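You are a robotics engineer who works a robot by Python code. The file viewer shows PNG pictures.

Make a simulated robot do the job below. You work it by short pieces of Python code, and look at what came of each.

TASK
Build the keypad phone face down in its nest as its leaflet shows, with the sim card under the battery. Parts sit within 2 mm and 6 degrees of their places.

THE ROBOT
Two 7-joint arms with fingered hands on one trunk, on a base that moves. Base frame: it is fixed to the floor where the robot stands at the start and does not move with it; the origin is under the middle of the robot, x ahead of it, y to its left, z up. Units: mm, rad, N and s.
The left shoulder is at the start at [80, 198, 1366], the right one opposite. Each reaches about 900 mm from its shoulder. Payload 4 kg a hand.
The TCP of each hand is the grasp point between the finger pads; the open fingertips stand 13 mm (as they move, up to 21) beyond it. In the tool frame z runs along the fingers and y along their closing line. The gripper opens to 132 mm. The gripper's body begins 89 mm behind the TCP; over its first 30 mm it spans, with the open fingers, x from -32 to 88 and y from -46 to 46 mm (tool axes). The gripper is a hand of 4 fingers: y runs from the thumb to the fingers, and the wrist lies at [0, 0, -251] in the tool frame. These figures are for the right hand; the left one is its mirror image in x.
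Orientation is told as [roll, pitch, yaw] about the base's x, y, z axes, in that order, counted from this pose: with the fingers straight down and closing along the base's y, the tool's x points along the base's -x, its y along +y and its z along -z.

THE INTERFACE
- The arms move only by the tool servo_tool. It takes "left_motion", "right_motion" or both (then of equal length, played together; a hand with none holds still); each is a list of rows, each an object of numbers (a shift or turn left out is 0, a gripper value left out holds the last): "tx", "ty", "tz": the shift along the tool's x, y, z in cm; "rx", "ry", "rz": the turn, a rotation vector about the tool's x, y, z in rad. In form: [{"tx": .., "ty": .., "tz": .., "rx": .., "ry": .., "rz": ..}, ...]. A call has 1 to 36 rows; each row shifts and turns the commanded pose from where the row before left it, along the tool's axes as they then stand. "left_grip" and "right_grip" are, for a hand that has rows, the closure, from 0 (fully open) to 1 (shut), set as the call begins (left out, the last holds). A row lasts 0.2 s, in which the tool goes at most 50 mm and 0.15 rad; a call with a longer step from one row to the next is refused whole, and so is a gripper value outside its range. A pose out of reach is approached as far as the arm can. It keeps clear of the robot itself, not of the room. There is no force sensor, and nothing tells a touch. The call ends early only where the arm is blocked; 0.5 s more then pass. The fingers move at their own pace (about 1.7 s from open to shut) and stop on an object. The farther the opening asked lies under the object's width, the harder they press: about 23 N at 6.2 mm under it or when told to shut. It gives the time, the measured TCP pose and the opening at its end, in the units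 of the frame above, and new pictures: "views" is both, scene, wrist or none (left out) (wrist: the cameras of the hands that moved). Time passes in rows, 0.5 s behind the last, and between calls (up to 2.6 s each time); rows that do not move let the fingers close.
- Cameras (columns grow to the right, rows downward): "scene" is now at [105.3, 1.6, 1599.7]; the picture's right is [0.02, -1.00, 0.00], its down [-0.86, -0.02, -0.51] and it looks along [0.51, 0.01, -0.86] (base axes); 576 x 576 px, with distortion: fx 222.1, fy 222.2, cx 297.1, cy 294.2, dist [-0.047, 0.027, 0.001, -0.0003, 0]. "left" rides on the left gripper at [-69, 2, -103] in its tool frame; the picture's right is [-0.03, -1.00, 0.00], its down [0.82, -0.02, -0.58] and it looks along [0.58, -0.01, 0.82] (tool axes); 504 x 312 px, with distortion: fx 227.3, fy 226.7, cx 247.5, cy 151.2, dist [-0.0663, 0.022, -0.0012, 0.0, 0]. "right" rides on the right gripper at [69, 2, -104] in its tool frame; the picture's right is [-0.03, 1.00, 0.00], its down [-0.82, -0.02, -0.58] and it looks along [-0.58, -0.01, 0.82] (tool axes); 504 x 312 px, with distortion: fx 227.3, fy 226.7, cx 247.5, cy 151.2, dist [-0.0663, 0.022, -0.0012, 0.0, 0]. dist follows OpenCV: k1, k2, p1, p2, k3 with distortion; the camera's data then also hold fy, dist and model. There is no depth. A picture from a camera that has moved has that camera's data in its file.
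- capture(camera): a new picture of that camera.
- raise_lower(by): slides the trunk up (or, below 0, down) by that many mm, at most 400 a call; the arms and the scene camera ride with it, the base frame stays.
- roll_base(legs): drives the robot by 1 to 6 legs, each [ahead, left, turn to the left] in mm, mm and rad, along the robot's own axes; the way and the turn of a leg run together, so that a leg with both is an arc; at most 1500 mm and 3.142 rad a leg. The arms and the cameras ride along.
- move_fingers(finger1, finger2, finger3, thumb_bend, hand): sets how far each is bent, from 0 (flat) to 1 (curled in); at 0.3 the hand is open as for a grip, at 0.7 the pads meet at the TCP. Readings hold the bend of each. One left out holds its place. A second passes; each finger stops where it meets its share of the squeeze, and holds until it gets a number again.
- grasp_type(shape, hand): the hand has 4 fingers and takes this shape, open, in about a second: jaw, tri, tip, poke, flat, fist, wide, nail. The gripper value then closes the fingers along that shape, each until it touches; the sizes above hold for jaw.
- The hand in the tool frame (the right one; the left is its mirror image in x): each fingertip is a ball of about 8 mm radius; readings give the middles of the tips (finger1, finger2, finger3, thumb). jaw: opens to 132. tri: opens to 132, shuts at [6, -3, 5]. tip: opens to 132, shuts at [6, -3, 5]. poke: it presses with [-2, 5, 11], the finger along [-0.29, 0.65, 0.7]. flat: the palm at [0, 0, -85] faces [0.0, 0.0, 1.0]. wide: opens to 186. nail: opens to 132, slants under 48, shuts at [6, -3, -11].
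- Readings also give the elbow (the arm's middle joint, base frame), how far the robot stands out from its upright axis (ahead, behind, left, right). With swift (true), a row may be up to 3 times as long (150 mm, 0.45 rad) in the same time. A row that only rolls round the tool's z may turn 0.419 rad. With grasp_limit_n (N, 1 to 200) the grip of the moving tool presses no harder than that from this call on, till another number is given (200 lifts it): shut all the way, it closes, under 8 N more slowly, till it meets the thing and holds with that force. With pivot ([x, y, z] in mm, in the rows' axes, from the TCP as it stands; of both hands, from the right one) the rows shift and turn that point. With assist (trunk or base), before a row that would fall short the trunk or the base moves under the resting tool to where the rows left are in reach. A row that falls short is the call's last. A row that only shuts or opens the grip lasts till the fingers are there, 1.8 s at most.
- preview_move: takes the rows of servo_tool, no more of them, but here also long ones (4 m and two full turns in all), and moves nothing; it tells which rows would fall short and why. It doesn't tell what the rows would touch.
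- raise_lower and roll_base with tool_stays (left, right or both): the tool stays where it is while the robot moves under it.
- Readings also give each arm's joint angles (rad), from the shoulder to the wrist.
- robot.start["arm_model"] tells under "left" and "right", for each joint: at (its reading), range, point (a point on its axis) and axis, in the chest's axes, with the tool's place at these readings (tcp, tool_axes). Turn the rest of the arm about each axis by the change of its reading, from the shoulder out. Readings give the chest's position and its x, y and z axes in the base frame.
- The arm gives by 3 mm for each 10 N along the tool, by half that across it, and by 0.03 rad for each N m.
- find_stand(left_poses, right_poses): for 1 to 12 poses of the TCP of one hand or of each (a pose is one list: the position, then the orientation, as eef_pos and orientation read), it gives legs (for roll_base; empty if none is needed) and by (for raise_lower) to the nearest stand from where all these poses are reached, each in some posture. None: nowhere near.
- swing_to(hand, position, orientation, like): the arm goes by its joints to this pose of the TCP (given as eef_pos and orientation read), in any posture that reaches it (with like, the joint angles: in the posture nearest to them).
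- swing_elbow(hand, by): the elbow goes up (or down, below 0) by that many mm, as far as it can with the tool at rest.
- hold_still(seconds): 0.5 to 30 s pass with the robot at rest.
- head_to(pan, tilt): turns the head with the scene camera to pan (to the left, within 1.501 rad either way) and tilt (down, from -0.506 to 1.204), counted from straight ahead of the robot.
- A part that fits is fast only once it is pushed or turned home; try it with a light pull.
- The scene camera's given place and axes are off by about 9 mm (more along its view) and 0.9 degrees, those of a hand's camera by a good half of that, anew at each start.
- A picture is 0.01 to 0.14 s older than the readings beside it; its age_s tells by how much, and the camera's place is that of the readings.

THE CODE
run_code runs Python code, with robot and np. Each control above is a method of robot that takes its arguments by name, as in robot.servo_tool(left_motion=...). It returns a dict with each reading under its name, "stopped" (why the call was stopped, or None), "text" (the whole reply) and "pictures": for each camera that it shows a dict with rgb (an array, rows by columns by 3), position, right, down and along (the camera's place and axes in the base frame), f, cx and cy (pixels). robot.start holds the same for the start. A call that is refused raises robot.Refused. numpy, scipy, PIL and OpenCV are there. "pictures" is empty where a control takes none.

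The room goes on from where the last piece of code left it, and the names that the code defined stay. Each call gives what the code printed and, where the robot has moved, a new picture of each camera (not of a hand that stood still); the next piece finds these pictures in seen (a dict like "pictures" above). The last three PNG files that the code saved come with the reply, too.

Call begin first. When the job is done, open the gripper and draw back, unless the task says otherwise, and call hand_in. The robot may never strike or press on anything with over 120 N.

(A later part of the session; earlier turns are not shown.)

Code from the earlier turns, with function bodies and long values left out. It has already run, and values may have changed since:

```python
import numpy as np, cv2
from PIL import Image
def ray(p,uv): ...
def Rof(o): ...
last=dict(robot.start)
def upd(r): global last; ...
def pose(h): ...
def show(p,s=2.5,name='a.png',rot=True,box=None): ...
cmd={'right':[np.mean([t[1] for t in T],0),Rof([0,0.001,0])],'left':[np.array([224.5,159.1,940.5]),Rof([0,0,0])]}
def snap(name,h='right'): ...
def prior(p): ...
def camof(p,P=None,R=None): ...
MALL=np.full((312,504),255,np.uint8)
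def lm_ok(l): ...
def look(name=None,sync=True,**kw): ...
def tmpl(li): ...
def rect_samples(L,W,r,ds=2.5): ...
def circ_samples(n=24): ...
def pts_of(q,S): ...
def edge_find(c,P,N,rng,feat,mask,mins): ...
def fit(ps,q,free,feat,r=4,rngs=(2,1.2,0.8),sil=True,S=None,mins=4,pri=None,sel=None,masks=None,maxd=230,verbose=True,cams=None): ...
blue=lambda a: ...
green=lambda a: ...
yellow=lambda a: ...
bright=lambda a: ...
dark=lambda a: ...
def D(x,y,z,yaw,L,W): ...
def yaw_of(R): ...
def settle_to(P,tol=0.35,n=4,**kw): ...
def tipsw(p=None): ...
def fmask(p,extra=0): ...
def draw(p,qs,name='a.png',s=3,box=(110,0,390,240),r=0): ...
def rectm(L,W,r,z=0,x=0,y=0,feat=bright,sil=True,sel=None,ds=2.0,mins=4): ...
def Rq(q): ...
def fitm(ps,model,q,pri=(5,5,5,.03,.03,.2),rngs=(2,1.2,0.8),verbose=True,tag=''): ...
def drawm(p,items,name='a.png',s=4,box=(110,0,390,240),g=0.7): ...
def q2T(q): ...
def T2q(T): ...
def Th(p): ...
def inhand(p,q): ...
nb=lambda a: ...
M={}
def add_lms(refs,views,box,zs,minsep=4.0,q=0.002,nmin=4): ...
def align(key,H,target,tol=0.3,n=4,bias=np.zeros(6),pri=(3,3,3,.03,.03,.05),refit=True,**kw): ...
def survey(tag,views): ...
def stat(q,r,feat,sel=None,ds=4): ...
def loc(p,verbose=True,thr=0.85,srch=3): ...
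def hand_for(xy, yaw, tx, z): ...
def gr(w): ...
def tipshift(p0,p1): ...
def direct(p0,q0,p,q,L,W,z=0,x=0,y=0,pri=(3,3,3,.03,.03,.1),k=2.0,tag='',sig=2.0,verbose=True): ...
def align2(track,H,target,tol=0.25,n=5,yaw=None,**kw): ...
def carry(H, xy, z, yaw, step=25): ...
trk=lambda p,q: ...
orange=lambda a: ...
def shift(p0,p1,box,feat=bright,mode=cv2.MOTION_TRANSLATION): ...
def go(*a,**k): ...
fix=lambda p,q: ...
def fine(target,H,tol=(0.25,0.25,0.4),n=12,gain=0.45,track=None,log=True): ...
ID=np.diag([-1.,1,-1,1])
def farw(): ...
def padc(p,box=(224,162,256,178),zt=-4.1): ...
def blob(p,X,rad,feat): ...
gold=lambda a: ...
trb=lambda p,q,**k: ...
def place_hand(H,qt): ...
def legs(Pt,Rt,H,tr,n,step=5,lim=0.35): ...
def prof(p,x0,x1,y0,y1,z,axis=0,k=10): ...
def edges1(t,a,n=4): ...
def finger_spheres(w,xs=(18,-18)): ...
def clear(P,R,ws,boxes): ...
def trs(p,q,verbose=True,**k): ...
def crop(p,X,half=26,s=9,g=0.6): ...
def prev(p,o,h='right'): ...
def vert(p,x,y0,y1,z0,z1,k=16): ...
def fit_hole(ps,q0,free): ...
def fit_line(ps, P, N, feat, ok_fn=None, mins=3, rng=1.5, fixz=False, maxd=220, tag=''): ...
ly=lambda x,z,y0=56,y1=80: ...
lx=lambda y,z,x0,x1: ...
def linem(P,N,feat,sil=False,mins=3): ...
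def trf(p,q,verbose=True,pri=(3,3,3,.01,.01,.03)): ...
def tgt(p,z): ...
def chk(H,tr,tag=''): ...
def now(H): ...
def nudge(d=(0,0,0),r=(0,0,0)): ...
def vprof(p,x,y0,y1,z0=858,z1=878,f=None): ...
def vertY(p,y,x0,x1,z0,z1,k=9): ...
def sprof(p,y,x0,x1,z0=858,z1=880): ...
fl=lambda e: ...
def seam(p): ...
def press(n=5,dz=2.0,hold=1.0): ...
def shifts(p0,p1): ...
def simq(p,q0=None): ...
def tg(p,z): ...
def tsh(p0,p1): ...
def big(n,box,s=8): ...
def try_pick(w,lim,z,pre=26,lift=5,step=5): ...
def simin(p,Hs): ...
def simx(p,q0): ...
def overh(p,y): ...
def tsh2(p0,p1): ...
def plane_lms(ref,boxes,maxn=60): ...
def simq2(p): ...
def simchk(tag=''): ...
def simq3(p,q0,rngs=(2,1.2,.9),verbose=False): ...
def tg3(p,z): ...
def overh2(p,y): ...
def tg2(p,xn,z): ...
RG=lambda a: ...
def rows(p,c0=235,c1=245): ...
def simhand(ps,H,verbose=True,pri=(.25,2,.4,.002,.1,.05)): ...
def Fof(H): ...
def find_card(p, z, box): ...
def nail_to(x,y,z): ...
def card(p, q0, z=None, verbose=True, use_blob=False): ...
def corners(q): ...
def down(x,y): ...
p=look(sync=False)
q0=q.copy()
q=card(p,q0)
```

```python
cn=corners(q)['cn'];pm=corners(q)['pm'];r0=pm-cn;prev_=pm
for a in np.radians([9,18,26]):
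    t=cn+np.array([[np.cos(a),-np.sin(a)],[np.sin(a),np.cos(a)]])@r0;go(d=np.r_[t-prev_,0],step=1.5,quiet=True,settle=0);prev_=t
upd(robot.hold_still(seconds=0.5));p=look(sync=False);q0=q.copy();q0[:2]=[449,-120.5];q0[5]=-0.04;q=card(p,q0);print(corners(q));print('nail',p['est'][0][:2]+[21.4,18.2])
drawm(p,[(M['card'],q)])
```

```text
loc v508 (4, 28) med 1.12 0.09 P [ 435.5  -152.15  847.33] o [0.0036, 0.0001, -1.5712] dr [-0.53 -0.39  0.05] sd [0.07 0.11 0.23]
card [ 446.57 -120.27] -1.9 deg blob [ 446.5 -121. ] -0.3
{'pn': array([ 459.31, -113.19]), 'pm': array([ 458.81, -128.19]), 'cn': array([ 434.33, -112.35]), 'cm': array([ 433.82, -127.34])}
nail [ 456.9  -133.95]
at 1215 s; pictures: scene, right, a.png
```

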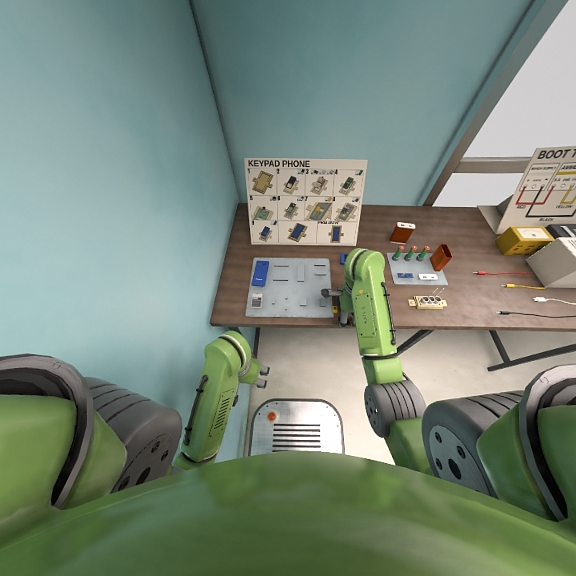

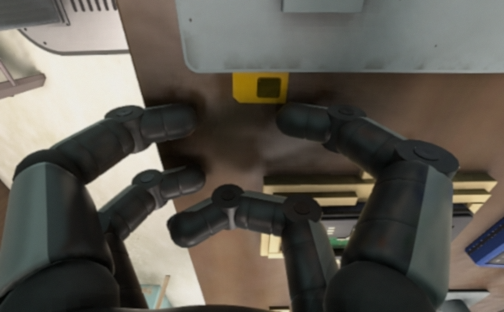

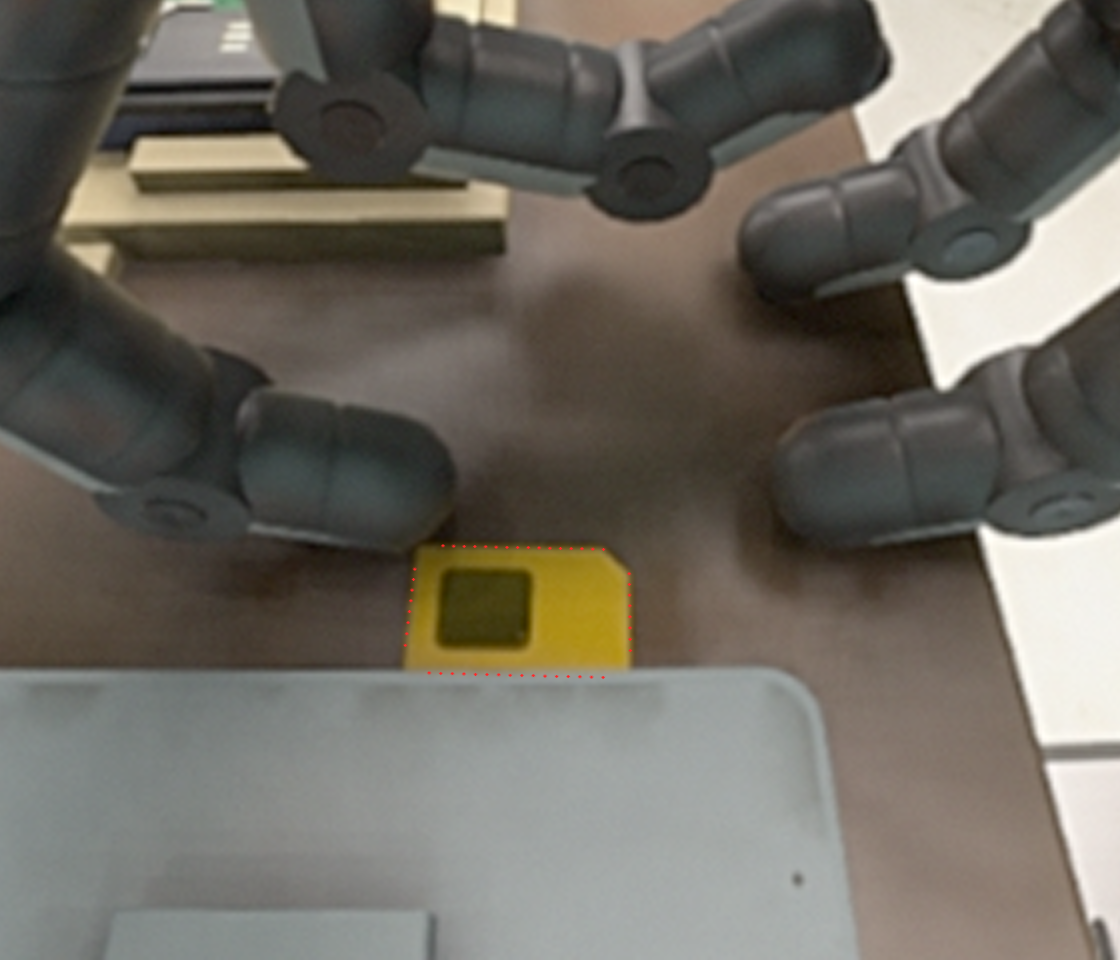

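```python
go(d=[0,-1.5,0],quiet=True);go(d=[0,0,6],step=3,quiet=True)
p=down(461.5,-121.0)
go(d=[-34,0,0],step=2,quiet=True);p=look(sync=False);q0=q.copy();q0[0]=415;q=card(p,q0);print(corners(q));print('nail',p['est'][0][:2]+[21.4,18.2],camof(p)['position'])
for y0,y1 in((-110,-90),(-95,-75),(-150,-135)):
    t,g=prof(p,380,402,y0,y1,851.4);print(y0,fl(edges1(t,np.log(g.mean(1)+1)*100,3)))
t,g=prof(p,405,422,-100,-80,854.0);print('mat',fl(edges1(t,np.log(g.mean(1)+1)*100,2)))
drawm(p,[(M['card'],q)])
```

```text
part [ 439.51 -139.04  853.75] [  0.09  -0.01 -89.98] hand [ 439.51 -139.04  853.75] nlm (2, 38)
down [ 440.36 -139.34  848.22]
loc v513 (2, 10) med 2.10 0.04 P [ 405.44 -139.3   847.67] o [0.0035, 0.0002, -1.5714] dr [-0.31 -0.14  0.1 ] sd [0.18 0.14 0.34]
card [ 414.82 -120.29] 0.3 deg blob [ 414.  -120.3] -5.9
{'pn': array([ 427.28, -112.72]), 'pm': array([ 427.36, -127.72]), 'cn': array([ 402.28, -112.86]), 'cm': array([ 402.36, -127.86])}
nail [ 426.84 -121.1 ] [411.14 -71.05 952.6 ]
-110 [(399.8, 3), (391.4, -46), (390.5, 140)]
-95 [(391.3, -55), (390.4, 105), (382.7, 20)]
-150 [(395.7, 3), (391.7, -24), (390.7, 166)]
mat [(414.6, -57), (413.4, 4)]
at 1226 s; pictures: scene, right, a.png
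```

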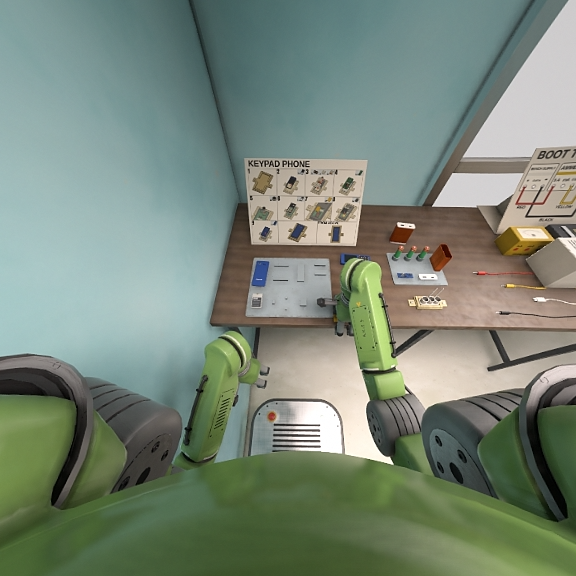

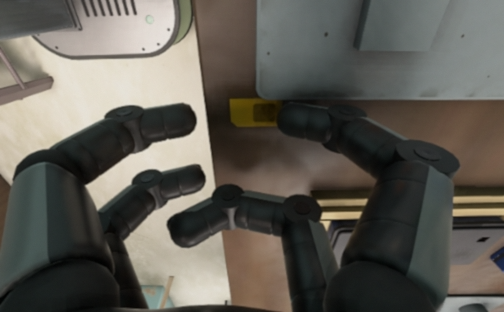

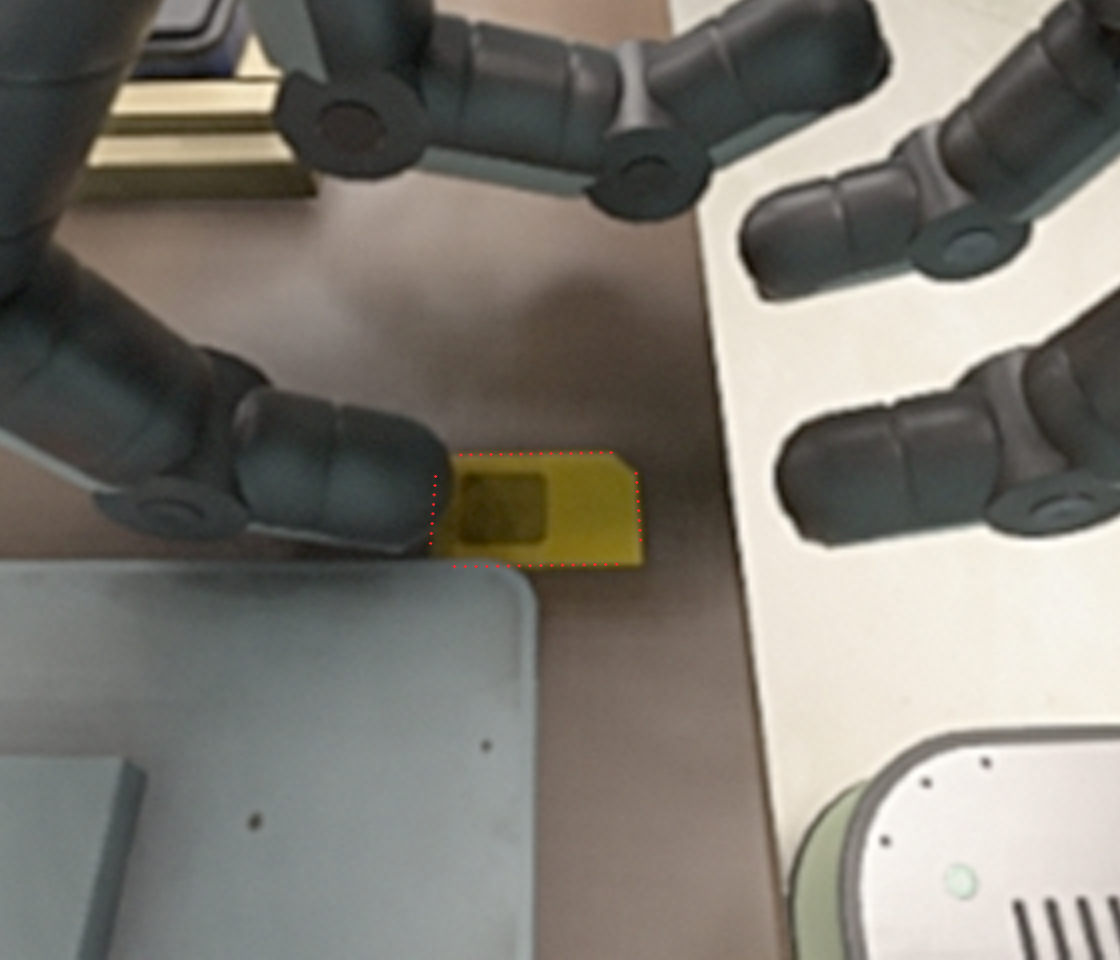

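```python
def overh3(p,q):
    t,g=prof(p,384,396,q[1]+14,q[1]+30,851.4);e=max(edges1(t,np.log(g.mean(1)+1)*100,2),key=lambda a:a[1])[0]
    t,g=prof(p,q[0]-17,q[0]-8,q[1]-3,q[1]+6,852.1);a=max(edges1(t,g[:,2],2),key=lambda a:abs(a[1]))[0]
    print('card end %.1f (fit %.1f) edge %.1f overhang %.1f'%(a,q[0]-12.5,e,e-a));return e-a
M['card']=[rectm(25,15,3,feat=lambda a:(a[...,0]+a[...,1])/2-1.3*a[...,2],sil=False,ds=1.2,mins=2)]
for dx in(-10,-6):
    go(d=[dx,0,0],step=1.5,quiet=True);p=look(sync=False);q0=q.copy();q0[0]+=dx;q=card(p,q0);print('nail',p['est'][0][:2]+[21.4,18.2])
o=overh3(p,q)
drawm(p,[(M['card'],q)],s=7,box=(190,70,330,170))
```

```text
loc v514 (3, 24) med 0.37 0.03 P [ 396.19 -139.03  847.45] o [0.0029, -0.0003, -1.5721] dr [-0.06 -0.55  0.36] sd [0.18 0.14 0.27]
card [ 405.24 -120.13] 0.5 deg blob [ 404.3 -119.8] 0.3
nail [ 417.59 -120.83]
loc v515 (2, 26) med 2.24 0.03 P [ 391.12 -138.9   846.99] o [0.0052, 0.0002, -1.5712] dr [-0.19 -0.63 -0.19] sd [0.25 0.2  0.33]
card [ 401.11 -120.09] 0.7 deg blob [ 401.7 -119.6] 0.5
nail [ 412.52 -120.7 ]
card end 388.5 (fit 388.6) edge 390.1 overhang 1.6
at 1231 s; pictures: scene, right, a.png
```

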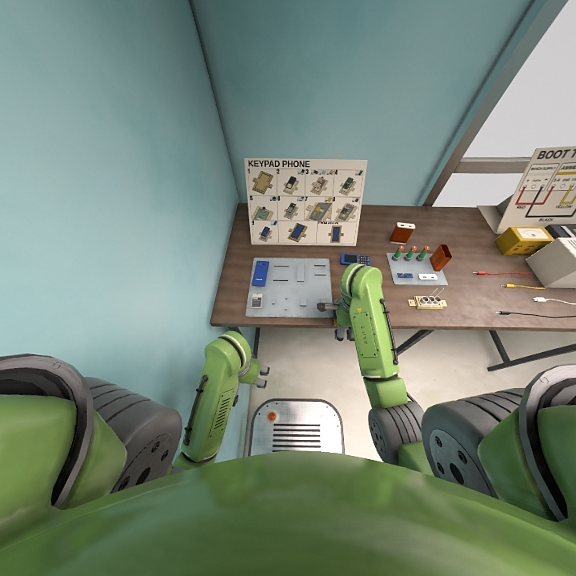

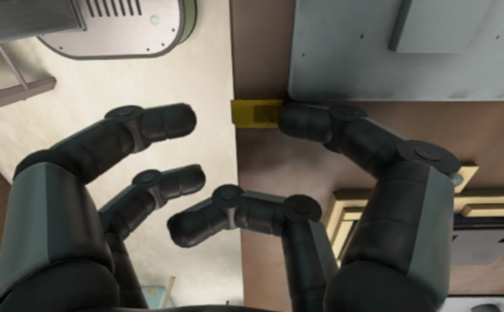

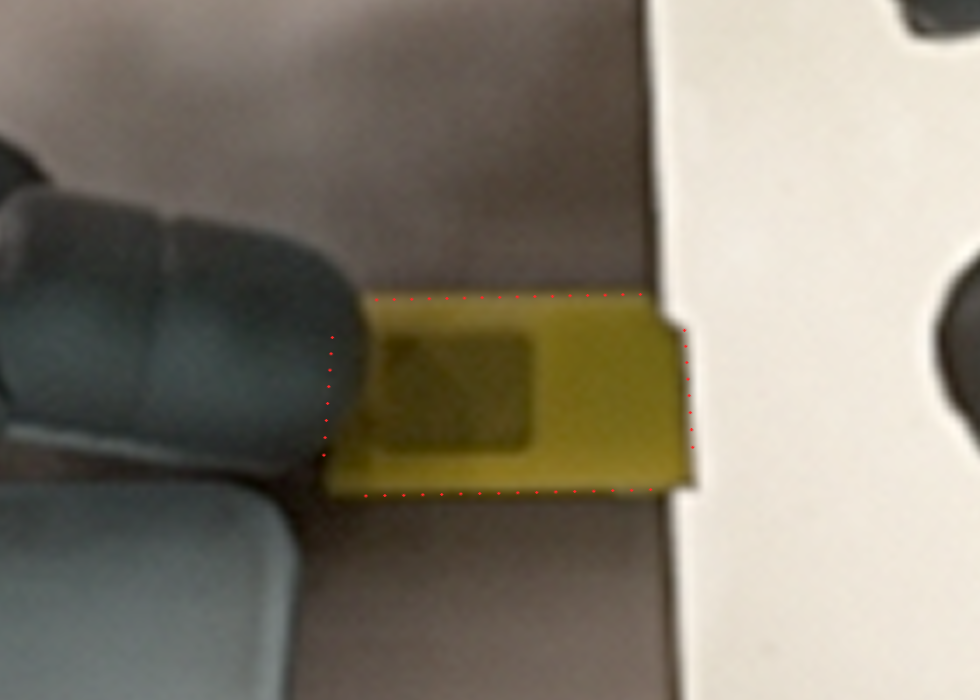

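```python
go(d=[0,0,0.3],quiet=True)
for i in range(8):
    p=look(sync=False,verbose=False);q0=q.copy();q0[0]=p['est'][0][0]+9.6;q=card(p,q0,verbose=False);o=overh3(p,q);print('   hand',p['est'][0],'y %.1f yaw %.1f'%(q[1],np.degrees(q[5])))
    if o>8.0: break
    go(d=[-min(2.0,max(0.6,(8.6-o)*0.6)),0,0],step=0.7,quiet=True)
drawm(p,[(M['card'],q)],s=7,box=(190,70,330,170))
```

```text
card end 388.0 (fit 388.1) edge 390.1 overhang 2.1
   hand [ 390.63 -138.88  847.04] y -120.1 yaw 0.5
card end 385.6 (fit 385.7) edge 390.0 overhang 4.4
   hand [ 388.23 -138.68  847.31] y -120.3 yaw 0.1
card end 384.9 (fit 384.9) edge 391.1 overhang 6.2
   hand [ 387.53 -138.41  847.69] y -120.2 yaw -0.3
card end 382.2 (fit 382.3) edge 390.2 overhang 8.0
   hand [ 384.94 -138.74  847.67] y -120.2 yaw -0.2
card end 382.0 (fit 382.1) edge 390.4 overhang 8.4
   hand [ 384.73 -138.79  847.46] y -120.2 yaw -0.6
at 1237 s; pictures: scene, right, a.png
```

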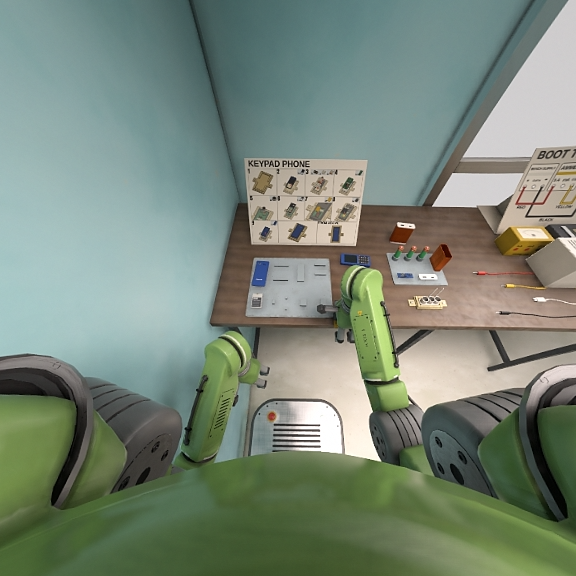

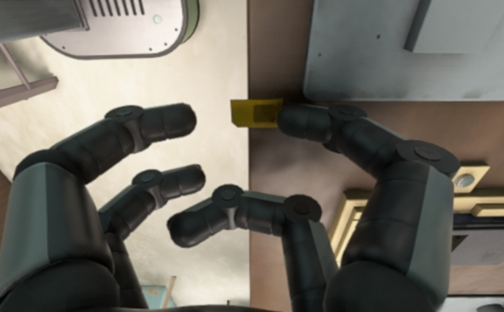

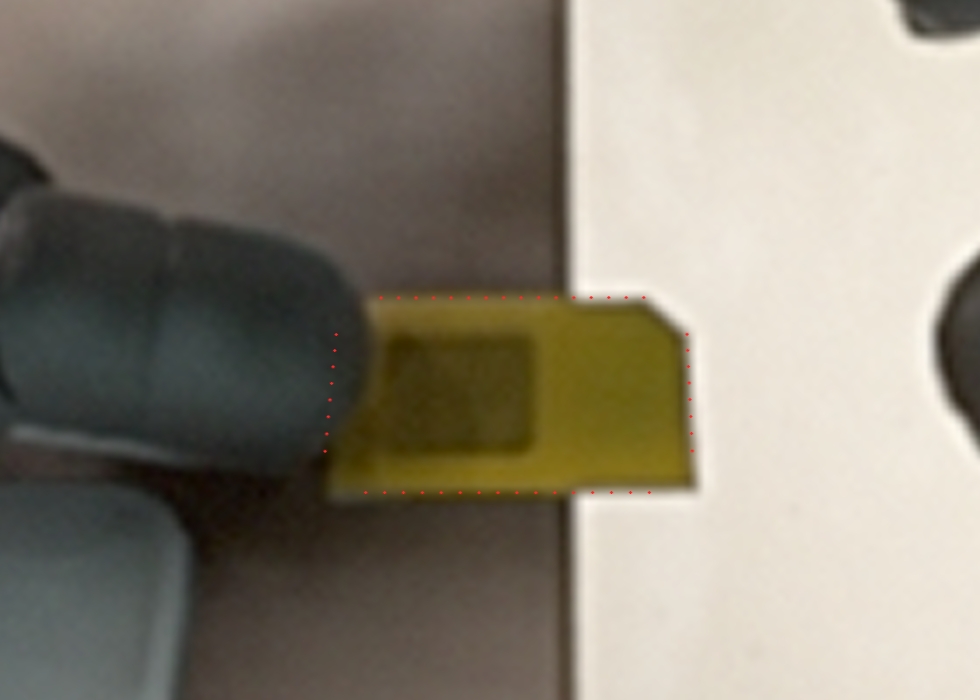

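```python
go(d=[1.5,0,0],step=1,quiet=True);go(d=[0,0,6],step=2,quiet=True)
go(d=[0,-14,0],step=4,quiet=True)
def xrel(p):   # the table's edge as this picture's pose sees it
    y=camof(p)['position'][1];t,g=prof(p,384,396,y-38,y-22,851.4);return max(edges1(t,np.log(g.mean(1)+1)*100,2),key=lambda a:a[1])[0]
go(nail_to(391.8,-134.6,853.5),step=4,quiet=True)
for i in range(2):
    p=look(verbose=False);q=card(p,q);e=np.array([q[0]-2.9,q[1]-14.3])-(p['est'][0][:2]+[21.4,18.2]);print(e,p['est'][0])
    if abs(e).max()<0.6: break
    go(d=np.r_[e*0.7,0],quiet=True)
go(d=[0,0,847.7-p['est'][0][2]],step=1.5,quiet=True)
for dy in(0,7,6):
    if dy: go(d=[0,dy,0],step=1,quiet=True)
    p=look(sync=False,verbose=False);q0=q.copy();q0[1]=max(q[1],p['est'][0][1]+30.7);q=card(p,q0);print('nail',p['est'][0][:2]+[21.4,18.2],p['est'][0][2]);o=overh3(p,q)
    if o>9.5 or abs(q[5])>0.12: break
drawm(p,[(M['card'],q)],s=7,box=(230,50,370,150))
```

```text
card [ 394.33 -120.28] 0.3 deg blob [ 394.6 -120.2] -0.6
[-1.91  0.2 ] [ 371.94 -152.98  852.27]
card [ 394.31 -120.25] -0.4 deg blob [ 394.8 -120.3] 0.3
[-0.34  0.1 ] [ 370.36 -152.85  853.05]
card [ 394.17 -120.22] 0.1 deg blob [ 394.3 -120.3] -0.4
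nail [ 391.38 -134.52] 847.8437845266351
card end 381.7 (fit 381.7) edge 389.7 overhang 8.0
card [ 394.62 -114.71] 0.3 deg blob [ 395.2 -114.7] 0.1
nail [ 391.46 -127.69] 847.9625219928869
card end 382.1 (fit 382.1) edge 390.1 overhang 8.0
card [ 394.25 -108.46] 0.5 deg blob [ 394.6 -108.4] 0.3
nail [ 391.75 -121.38] 848.1776665955871
card end 381.6 (fit 381.8) edge 389.6 overhang 8.0
at 1249 s; pictures: scene, right, a.png
```

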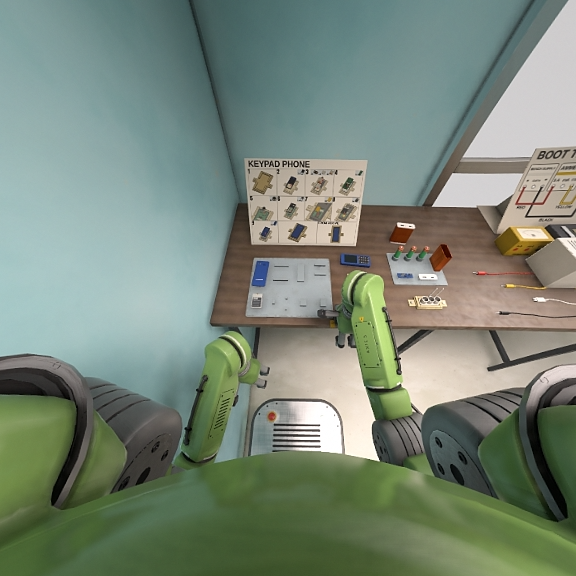

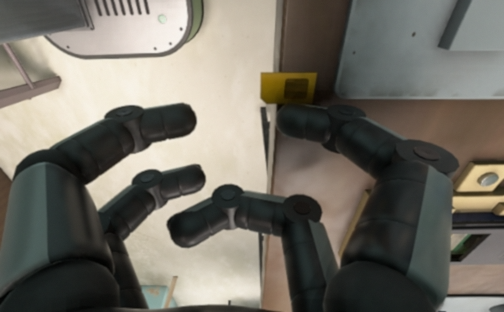

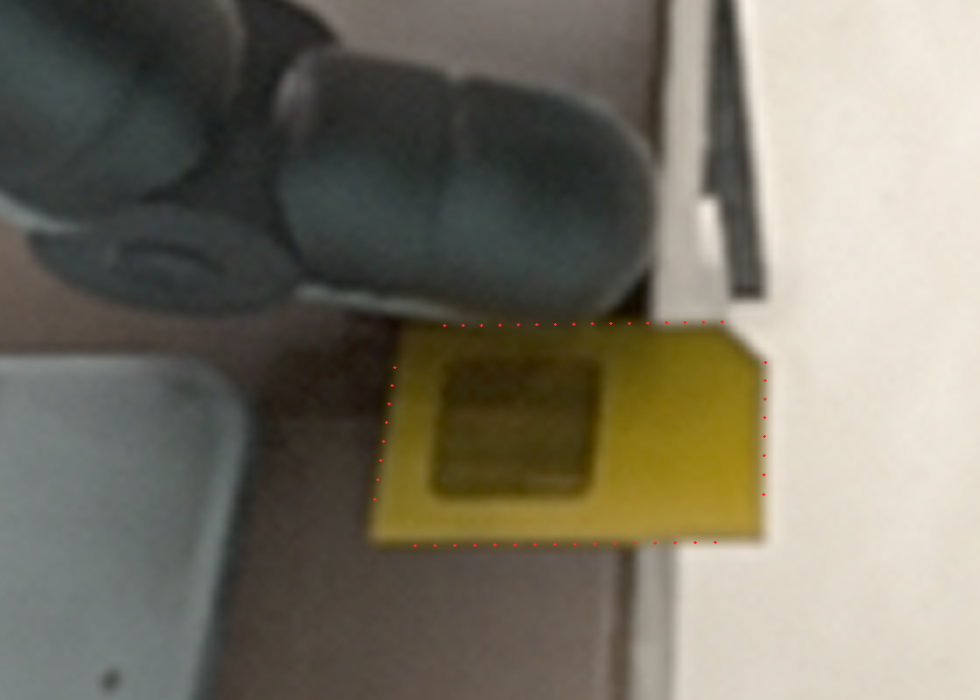

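```python
for dy in(9,9,10,10,10,8):
    go(d=[0,dy,0],step=1.2,quiet=True)
    p=look(sync=False,verbose=False);q0=q.copy();q0[1]=p['est'][0][1]+31.1;q=card(p,q0);nl=p['est'][0][:2]+[21.4,18.2];print('nail',nl,p['est'][0][2]);o=overh3(p,q)
    if o>9.3 or abs(q[5])>0.08 or abs(nl[0]-q[0]+2.8)>1.5 or abs(q[1]-nl[1]-12.9)>1.2: print('check');break
drawm(p,[(M['card'],q)],s=7,box=(230,50,370,150))
```

```text
card [393.91 -98.85] 0.2 deg blob [394.3 -98.5] 0.5
nail [ 391.48 -111.95] 847.6925870440156
card end 381.4 (fit 381.4) edge 389.4 overhang 8.0
card [394.38 -90.45] 0.4 deg blob [394.4 -90.3] 0.2
nail [ 391.68 -103.66] 847.1697921011997
card end 381.8 (fit 381.9) edge 389.7 overhang 7.9
card [394.07 -80.49] 0.1 deg blob [394.4 -80.1] 0.4
nail [391.42 -93.53] 847.9304994571454
card end 381.6 (fit 381.6) edge 386.8 overhang 5.2
card [393.91 -70.08] 0.1 deg blob [394.6 -69.7] 0.1
nail [391.15 -83.14] 847.7628217385433
card end 381.4 (fit 381.4) edge 386.7 overhang 5.3
card [394.22 -60.71] 0.5 deg blob [394.4 -60.4] 0.1
nail [391.01 -73.81] 847.4800723925345
card end 381.6 (fit 381.7) edge 386.9 overhang 5.3
card [394.1 -52.9] 0.3 deg blob [394.7 -52.5] 0.5
nail [391.3  -65.93] 847.8397722242414
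card end 381.5 (fit 381.6) edge 386.8 overhang 5.3
at 1264 s; pictures: scene, right, a.png
```

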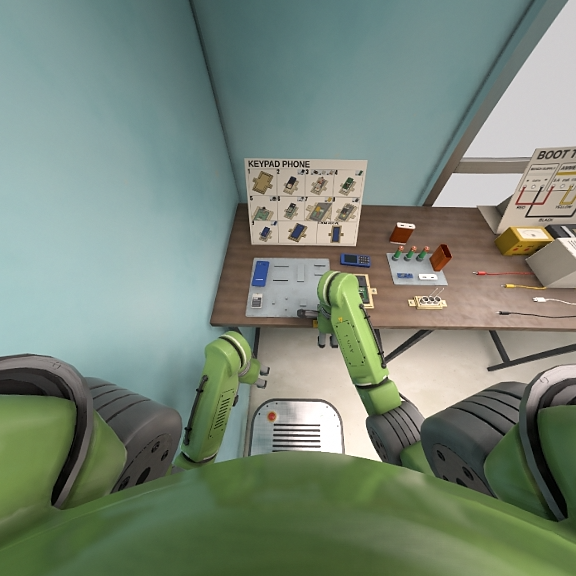

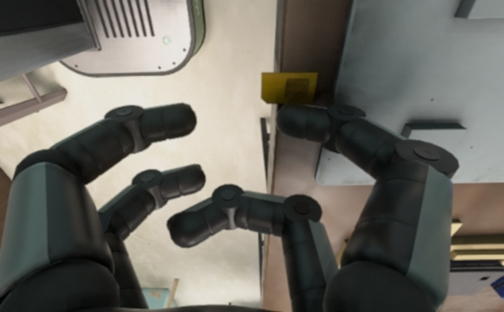

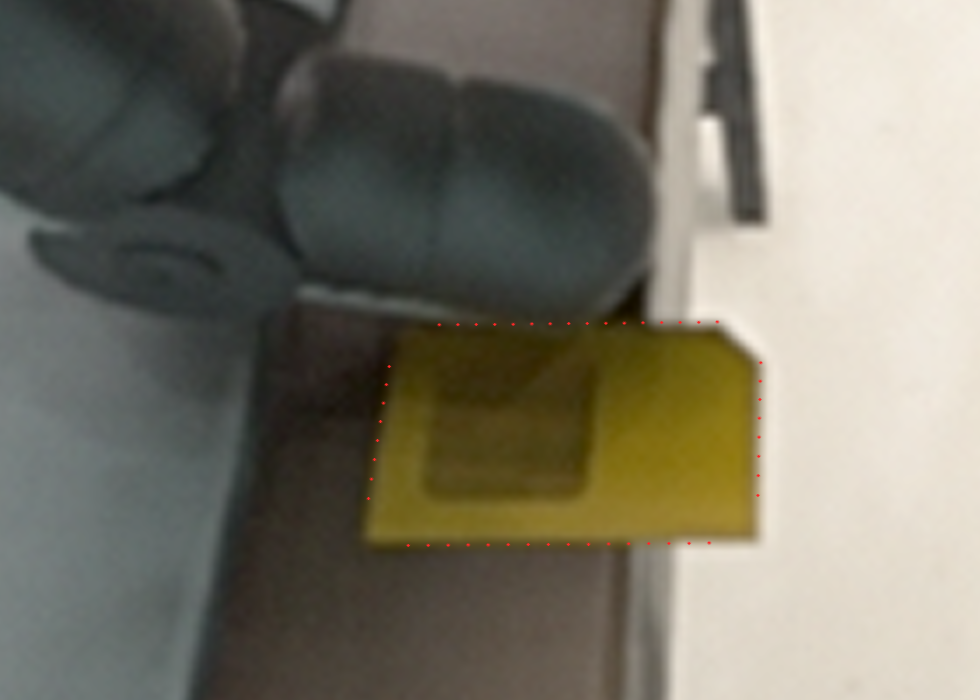

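```python
c=camof(p,np.zeros(3),np.eye(3));d=ray(c,np.array([346.4,112.6]))
for ax,v in((1,47.3),(2,-18.5)): print('hinge disc',c['position']+(v-c['position'][ax])/d[ax]*d)
go(d=[0,-2,0],step=1,quiet=True);go(d=[0,0,35],step=4,quiet=True);qk=q.copy()
upd(robot.grasp_type(shape='nail',hand='right'))
go([365,-70,885],[0,0,-0.8],quiet=True,grip=gr(1.0),grasp_limit_n=200)
RB=Rof([0,-0.2,0]);BC=np.array([-17.9,0,-11.4])
def ball(X,Z,y=-52.3): return np.array([390.0+X,y,851.4+Z])-RB@BC
print(prev(ball(-22,-11),[0,-0.2,0]))
go(ball(-22,22),[0,-0.2,0],pad=3);print(last['right_fingertips'])
p=look();q=card(p,qk);drawm(p,[(M['card'],q)])
```

```text
hinge disc [ 25.8   47.3  -18.44]
hinge disc [ 25.83  47.27 -18.5 ]
every row is in reach
right fingertips at the last pose, as now bent (base frame): [[332.0, -23.0, 833.0], [367.0, -25.0, 840.0], [367.0, -83.0, 839.0], [333.0, -87.0, 828.0]]
r cmd [352.72 -52.3  858.67] err [-0.62  0.4  -1.17] mrad [-2.  4. -5.] w 0.0
[[17.7, 3.7, -12.0], [-17.6, 5.2, -10.6], [-17.7, -5.2, -11.7], [17.3, -6.0, -11.3]]
loc v532 (5, 0) med 0.18 0.00 P [352.18 -52.09 857.78] o [-0.003, -0.1965, -0.0054] dr [-0.17 -0.2   0.03] sd [0.46 0.19 0.25]
 no edges
card [396.1 -62.4] 40.3 deg blob [396.1 -62.4] 40.3
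at 1275 s; pictures: scene, right, a.png
```

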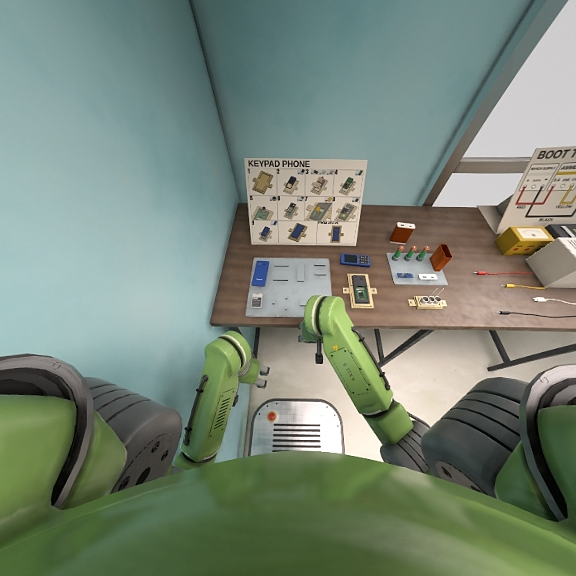

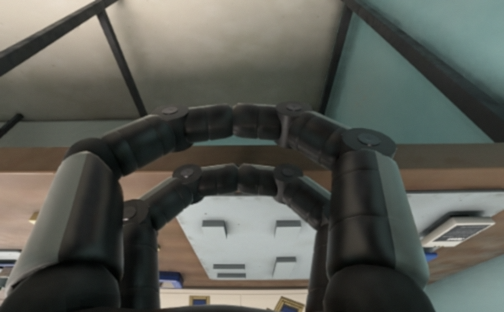

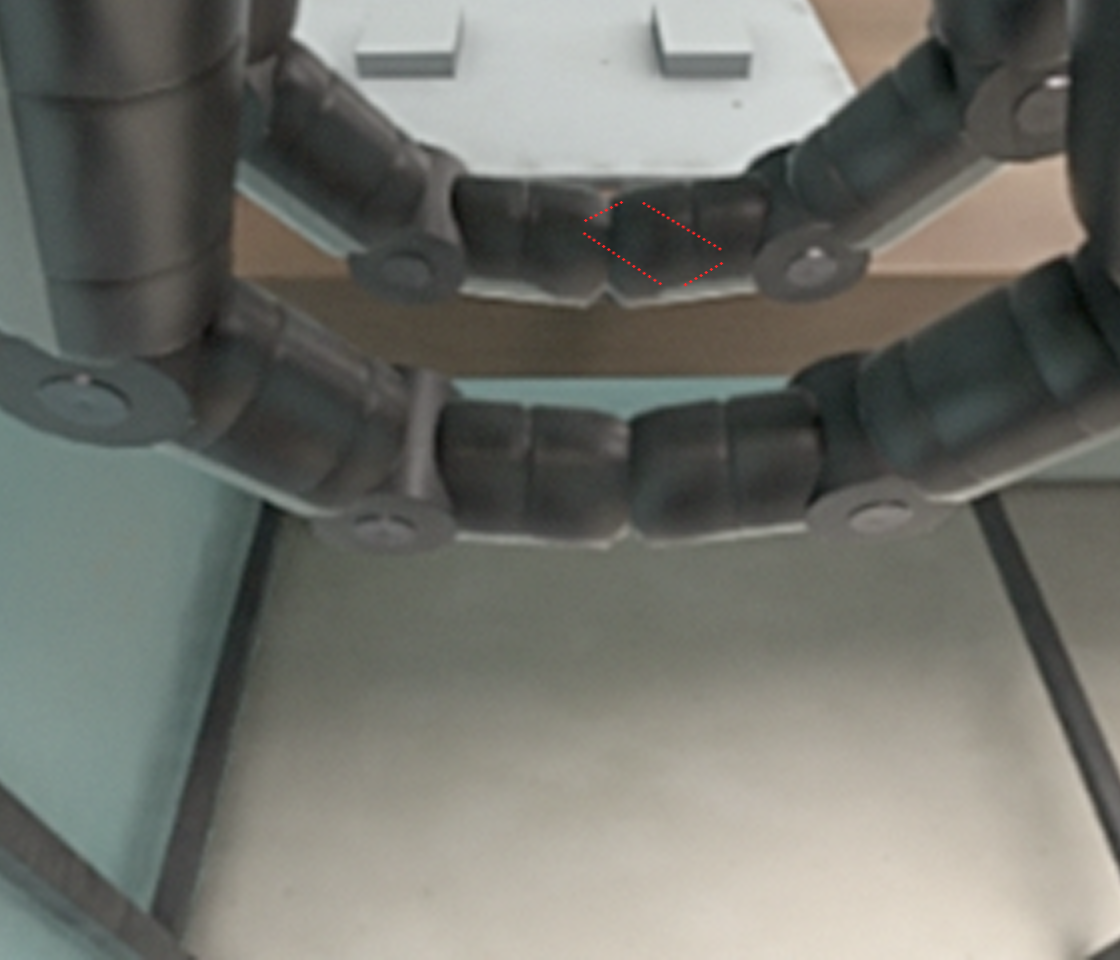

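```python
def ballpos(p): P,R=p['est'];return P+R@BC-[390,0,851.4]
go(ball(-22,-11.5),step=4);p=look();print('ball',ballpos(p),'by readings',(prior(p)[0]+prior(p)[1]@BC)-[390,0,851.4])
p['mask']=MALL;q=fitm([p],M['card'],qk,pri=(3,3,.01,.001,.001,.1),tag='card')
a=drawm(p,[(M['card'],q)],s=6,box=(160,150,320,240),name=None)
b0=ballpos(p);go(d=[-9.6-b0[0],(q[1]+0.5)-b0[1],-11-b0[2]],step=2);p=look();print('ball',ballpos(p),'by readings',(prior(p)[0]+prior(p)[1]@BC)-[390,0,851.4])
p['mask']=MALL;q=fitm([p],M['card'],q,pri=(3,3,.01,.001,.001,.1),tag='card')
b=drawm(p,[(M['card'],q)],s=6,box=(160,150,320,240),name=None);Image.fromarray(np.vstack([a,b])).save('a.png')
```

```text
r cmd [352.72 -52.3  825.17] err [1.68 0.1  1.23] mrad [1. 0. 1.] w 0.0
loc v533 (0, 0) med 0.00 0.00 P [354.26 -52.19 825.85] o [-0.0026, -0.1955, -0.0047] dr [0. 0. 0.] sd [0.55 0.55 0.55]
ball [-20.4  -52.24 -10.89] by readings [-20.4  -52.24 -10.89]
card [392.91 -53.34 851.89   0.01   0.01  -1.19] sd [0.06 0.03 0.01 0.06 0.06 0.27] n 40 med 0.06
r cmd [365.06 -52.8  825.74] err [-0.66  0.2  -0.64] mrad [ 1. -1. -0.] w 0.0
loc v534 (0, 0) med 0.00 0.00 P [364.63 -52.5  825.28] o [-0.003, -0.196, -0.0043] dr [0. 0. 0.] sd [0.55 0.55 0.55]
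ball [-10.03 -52.53 -11.46] by readings [-10.03 -52.53 -11.46]
card [392.69 -53.24 851.88   0.     0.01  -1.66] sd [0.08 0.03 0.01 0.06 0.06 0.31] n 40 med 0.15
at 1279 s; pictures: scene, right, a.png
```

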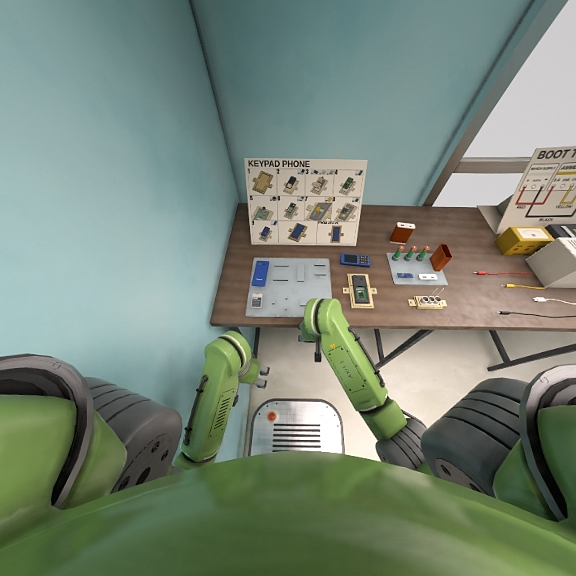

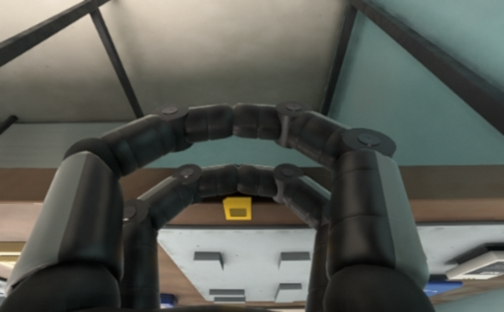

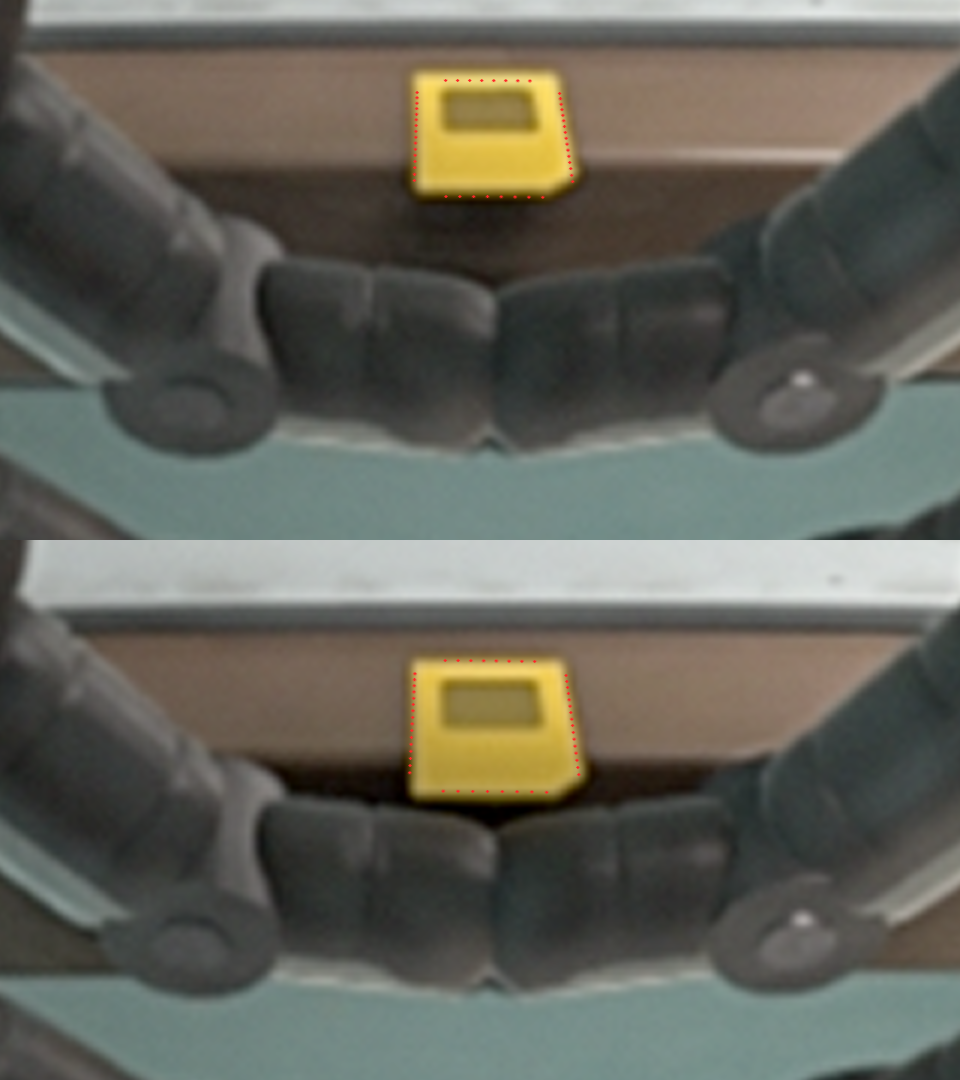

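```python
import inspect
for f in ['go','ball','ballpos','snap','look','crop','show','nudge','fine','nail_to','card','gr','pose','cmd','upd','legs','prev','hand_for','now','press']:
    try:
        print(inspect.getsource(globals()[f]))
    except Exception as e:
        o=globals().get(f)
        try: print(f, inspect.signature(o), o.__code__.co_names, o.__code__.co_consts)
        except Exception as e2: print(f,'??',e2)
print(RB,BC)
print(pose())
```

```text
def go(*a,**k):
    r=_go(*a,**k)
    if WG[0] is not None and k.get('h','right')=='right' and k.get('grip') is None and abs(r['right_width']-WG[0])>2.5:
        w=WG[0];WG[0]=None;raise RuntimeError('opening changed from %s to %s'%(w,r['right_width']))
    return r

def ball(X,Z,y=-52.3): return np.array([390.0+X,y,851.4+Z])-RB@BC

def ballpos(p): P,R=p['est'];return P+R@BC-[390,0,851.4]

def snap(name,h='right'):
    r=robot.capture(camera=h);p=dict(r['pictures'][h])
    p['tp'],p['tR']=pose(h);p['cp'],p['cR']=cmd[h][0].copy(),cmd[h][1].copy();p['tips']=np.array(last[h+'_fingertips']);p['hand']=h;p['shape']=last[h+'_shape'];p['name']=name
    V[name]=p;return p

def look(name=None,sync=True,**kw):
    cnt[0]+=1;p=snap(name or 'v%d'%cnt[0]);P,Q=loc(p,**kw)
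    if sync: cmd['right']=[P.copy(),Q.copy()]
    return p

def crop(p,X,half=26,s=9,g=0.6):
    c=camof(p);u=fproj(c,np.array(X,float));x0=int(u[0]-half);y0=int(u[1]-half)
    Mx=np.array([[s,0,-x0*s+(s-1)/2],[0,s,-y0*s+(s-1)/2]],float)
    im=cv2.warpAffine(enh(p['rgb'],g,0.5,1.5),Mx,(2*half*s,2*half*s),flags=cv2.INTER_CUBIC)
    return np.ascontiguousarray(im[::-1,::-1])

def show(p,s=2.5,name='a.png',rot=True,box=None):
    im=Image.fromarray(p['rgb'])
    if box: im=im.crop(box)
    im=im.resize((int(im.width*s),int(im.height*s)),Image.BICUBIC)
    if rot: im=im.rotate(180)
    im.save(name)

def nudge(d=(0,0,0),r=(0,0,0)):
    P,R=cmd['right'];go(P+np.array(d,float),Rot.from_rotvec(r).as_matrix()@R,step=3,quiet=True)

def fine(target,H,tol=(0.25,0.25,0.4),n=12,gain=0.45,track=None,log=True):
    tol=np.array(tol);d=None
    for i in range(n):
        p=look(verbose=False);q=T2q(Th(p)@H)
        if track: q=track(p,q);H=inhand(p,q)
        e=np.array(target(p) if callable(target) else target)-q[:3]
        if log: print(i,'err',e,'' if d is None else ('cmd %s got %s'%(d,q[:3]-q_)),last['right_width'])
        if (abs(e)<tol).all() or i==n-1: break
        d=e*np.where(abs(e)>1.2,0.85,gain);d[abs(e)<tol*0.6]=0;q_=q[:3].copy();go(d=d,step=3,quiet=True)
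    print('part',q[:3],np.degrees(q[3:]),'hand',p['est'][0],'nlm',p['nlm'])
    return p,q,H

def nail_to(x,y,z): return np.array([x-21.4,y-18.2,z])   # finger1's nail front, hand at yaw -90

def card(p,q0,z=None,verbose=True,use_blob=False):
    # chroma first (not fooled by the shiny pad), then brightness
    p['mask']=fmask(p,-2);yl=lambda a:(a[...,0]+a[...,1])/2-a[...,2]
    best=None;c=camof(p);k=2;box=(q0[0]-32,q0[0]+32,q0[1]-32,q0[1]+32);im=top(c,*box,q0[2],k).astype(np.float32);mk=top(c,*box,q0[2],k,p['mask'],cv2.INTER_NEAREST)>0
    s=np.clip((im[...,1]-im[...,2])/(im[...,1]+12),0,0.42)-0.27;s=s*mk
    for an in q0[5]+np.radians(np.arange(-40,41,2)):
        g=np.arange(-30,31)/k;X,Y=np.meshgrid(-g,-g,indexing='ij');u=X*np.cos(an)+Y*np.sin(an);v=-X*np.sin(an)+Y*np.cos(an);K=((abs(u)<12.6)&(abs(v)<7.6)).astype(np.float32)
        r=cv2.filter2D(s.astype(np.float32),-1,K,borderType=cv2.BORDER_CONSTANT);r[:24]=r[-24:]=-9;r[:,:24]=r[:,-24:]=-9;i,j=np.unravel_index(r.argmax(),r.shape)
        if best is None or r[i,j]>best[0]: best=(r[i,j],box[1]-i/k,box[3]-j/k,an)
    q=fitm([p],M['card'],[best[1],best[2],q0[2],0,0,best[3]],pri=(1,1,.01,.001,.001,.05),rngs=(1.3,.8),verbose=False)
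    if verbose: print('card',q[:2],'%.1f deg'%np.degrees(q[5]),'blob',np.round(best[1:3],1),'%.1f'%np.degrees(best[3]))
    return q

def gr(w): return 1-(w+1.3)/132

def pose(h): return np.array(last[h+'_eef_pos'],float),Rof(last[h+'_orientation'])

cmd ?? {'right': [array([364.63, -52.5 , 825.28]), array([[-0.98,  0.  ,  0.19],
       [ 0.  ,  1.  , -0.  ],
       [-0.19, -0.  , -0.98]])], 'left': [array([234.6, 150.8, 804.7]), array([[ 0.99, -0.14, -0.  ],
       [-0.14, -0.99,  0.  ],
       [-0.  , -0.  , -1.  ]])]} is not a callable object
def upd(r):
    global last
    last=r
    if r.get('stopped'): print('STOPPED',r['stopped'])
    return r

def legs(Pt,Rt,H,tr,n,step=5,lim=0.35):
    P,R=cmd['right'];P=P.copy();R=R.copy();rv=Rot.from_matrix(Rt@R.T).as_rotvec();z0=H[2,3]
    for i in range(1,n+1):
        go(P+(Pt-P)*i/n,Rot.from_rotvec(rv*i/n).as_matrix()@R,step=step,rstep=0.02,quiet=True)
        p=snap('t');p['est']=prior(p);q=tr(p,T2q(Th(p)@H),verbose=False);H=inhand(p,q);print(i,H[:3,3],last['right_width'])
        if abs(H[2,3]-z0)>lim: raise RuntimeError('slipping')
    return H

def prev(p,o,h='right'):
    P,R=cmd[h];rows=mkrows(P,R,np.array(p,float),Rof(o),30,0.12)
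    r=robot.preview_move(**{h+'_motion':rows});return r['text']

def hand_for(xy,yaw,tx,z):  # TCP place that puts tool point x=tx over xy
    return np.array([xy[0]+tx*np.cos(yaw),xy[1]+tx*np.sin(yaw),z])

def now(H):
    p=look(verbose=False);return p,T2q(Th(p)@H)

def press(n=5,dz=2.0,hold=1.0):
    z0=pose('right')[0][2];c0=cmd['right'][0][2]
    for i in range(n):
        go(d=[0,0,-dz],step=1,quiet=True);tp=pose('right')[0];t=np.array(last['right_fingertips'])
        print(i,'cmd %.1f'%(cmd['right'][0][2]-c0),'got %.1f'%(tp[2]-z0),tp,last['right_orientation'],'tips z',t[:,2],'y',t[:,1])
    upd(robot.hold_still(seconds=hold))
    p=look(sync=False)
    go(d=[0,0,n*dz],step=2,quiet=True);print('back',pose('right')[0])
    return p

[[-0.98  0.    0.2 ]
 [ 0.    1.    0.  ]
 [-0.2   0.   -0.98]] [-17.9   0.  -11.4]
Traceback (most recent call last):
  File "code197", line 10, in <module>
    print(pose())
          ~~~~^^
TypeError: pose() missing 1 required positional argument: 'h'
at 1279 s; pictures: none, as the robot has not moved
```

```python
p=snap('z0');show(p)
print(pose('right'),last['right_width'])
```

```text
(array([364.4, -52.6, 825.1]), array([[-0.98,  0.01,  0.19],
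       [ 0.  ,  1.  , -0.  ],
       [-0.19, -0.  , -0.98]])) 0.0
at 1279 s; pictures: a.png
```

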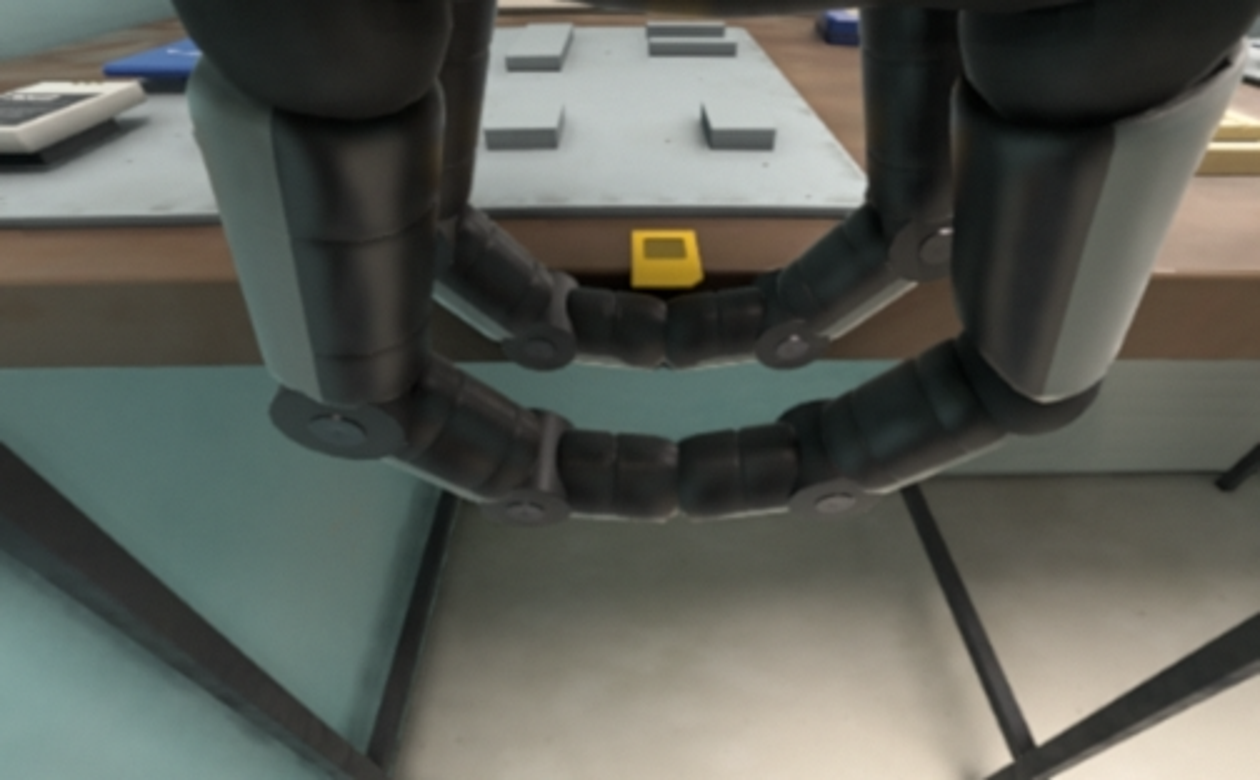

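```python
def zoom(p,X=(398,-53,855),half=40,s=6): return crop(p,X,half,s,0.7)
ims=[]
def stage(pts,y=-52.7):
    ims=[]
    for X,Z in pts:
        go(ball(X,Z,y),[0,-0.2,0],step=1.0,quiet=True);p=snap('t');p['est']=prior(p);print((X,Z),ballpos(p));ims.append(zoom(p))
    Image.fromarray(np.concatenate(ims,1)).save('a.png');return p
p=stage([(-9.3,-7),(-9,-4),(-9,-1)])
```

```text
(-9.3, -7) [-10.  -53.7  -7.2]
(-9, -4) [ -9.7  -53.03  -3.95]
(-9, -1) [-10.15 -53.25  -1.29]
at 1284 s; pictures: scene, right, a.png
```

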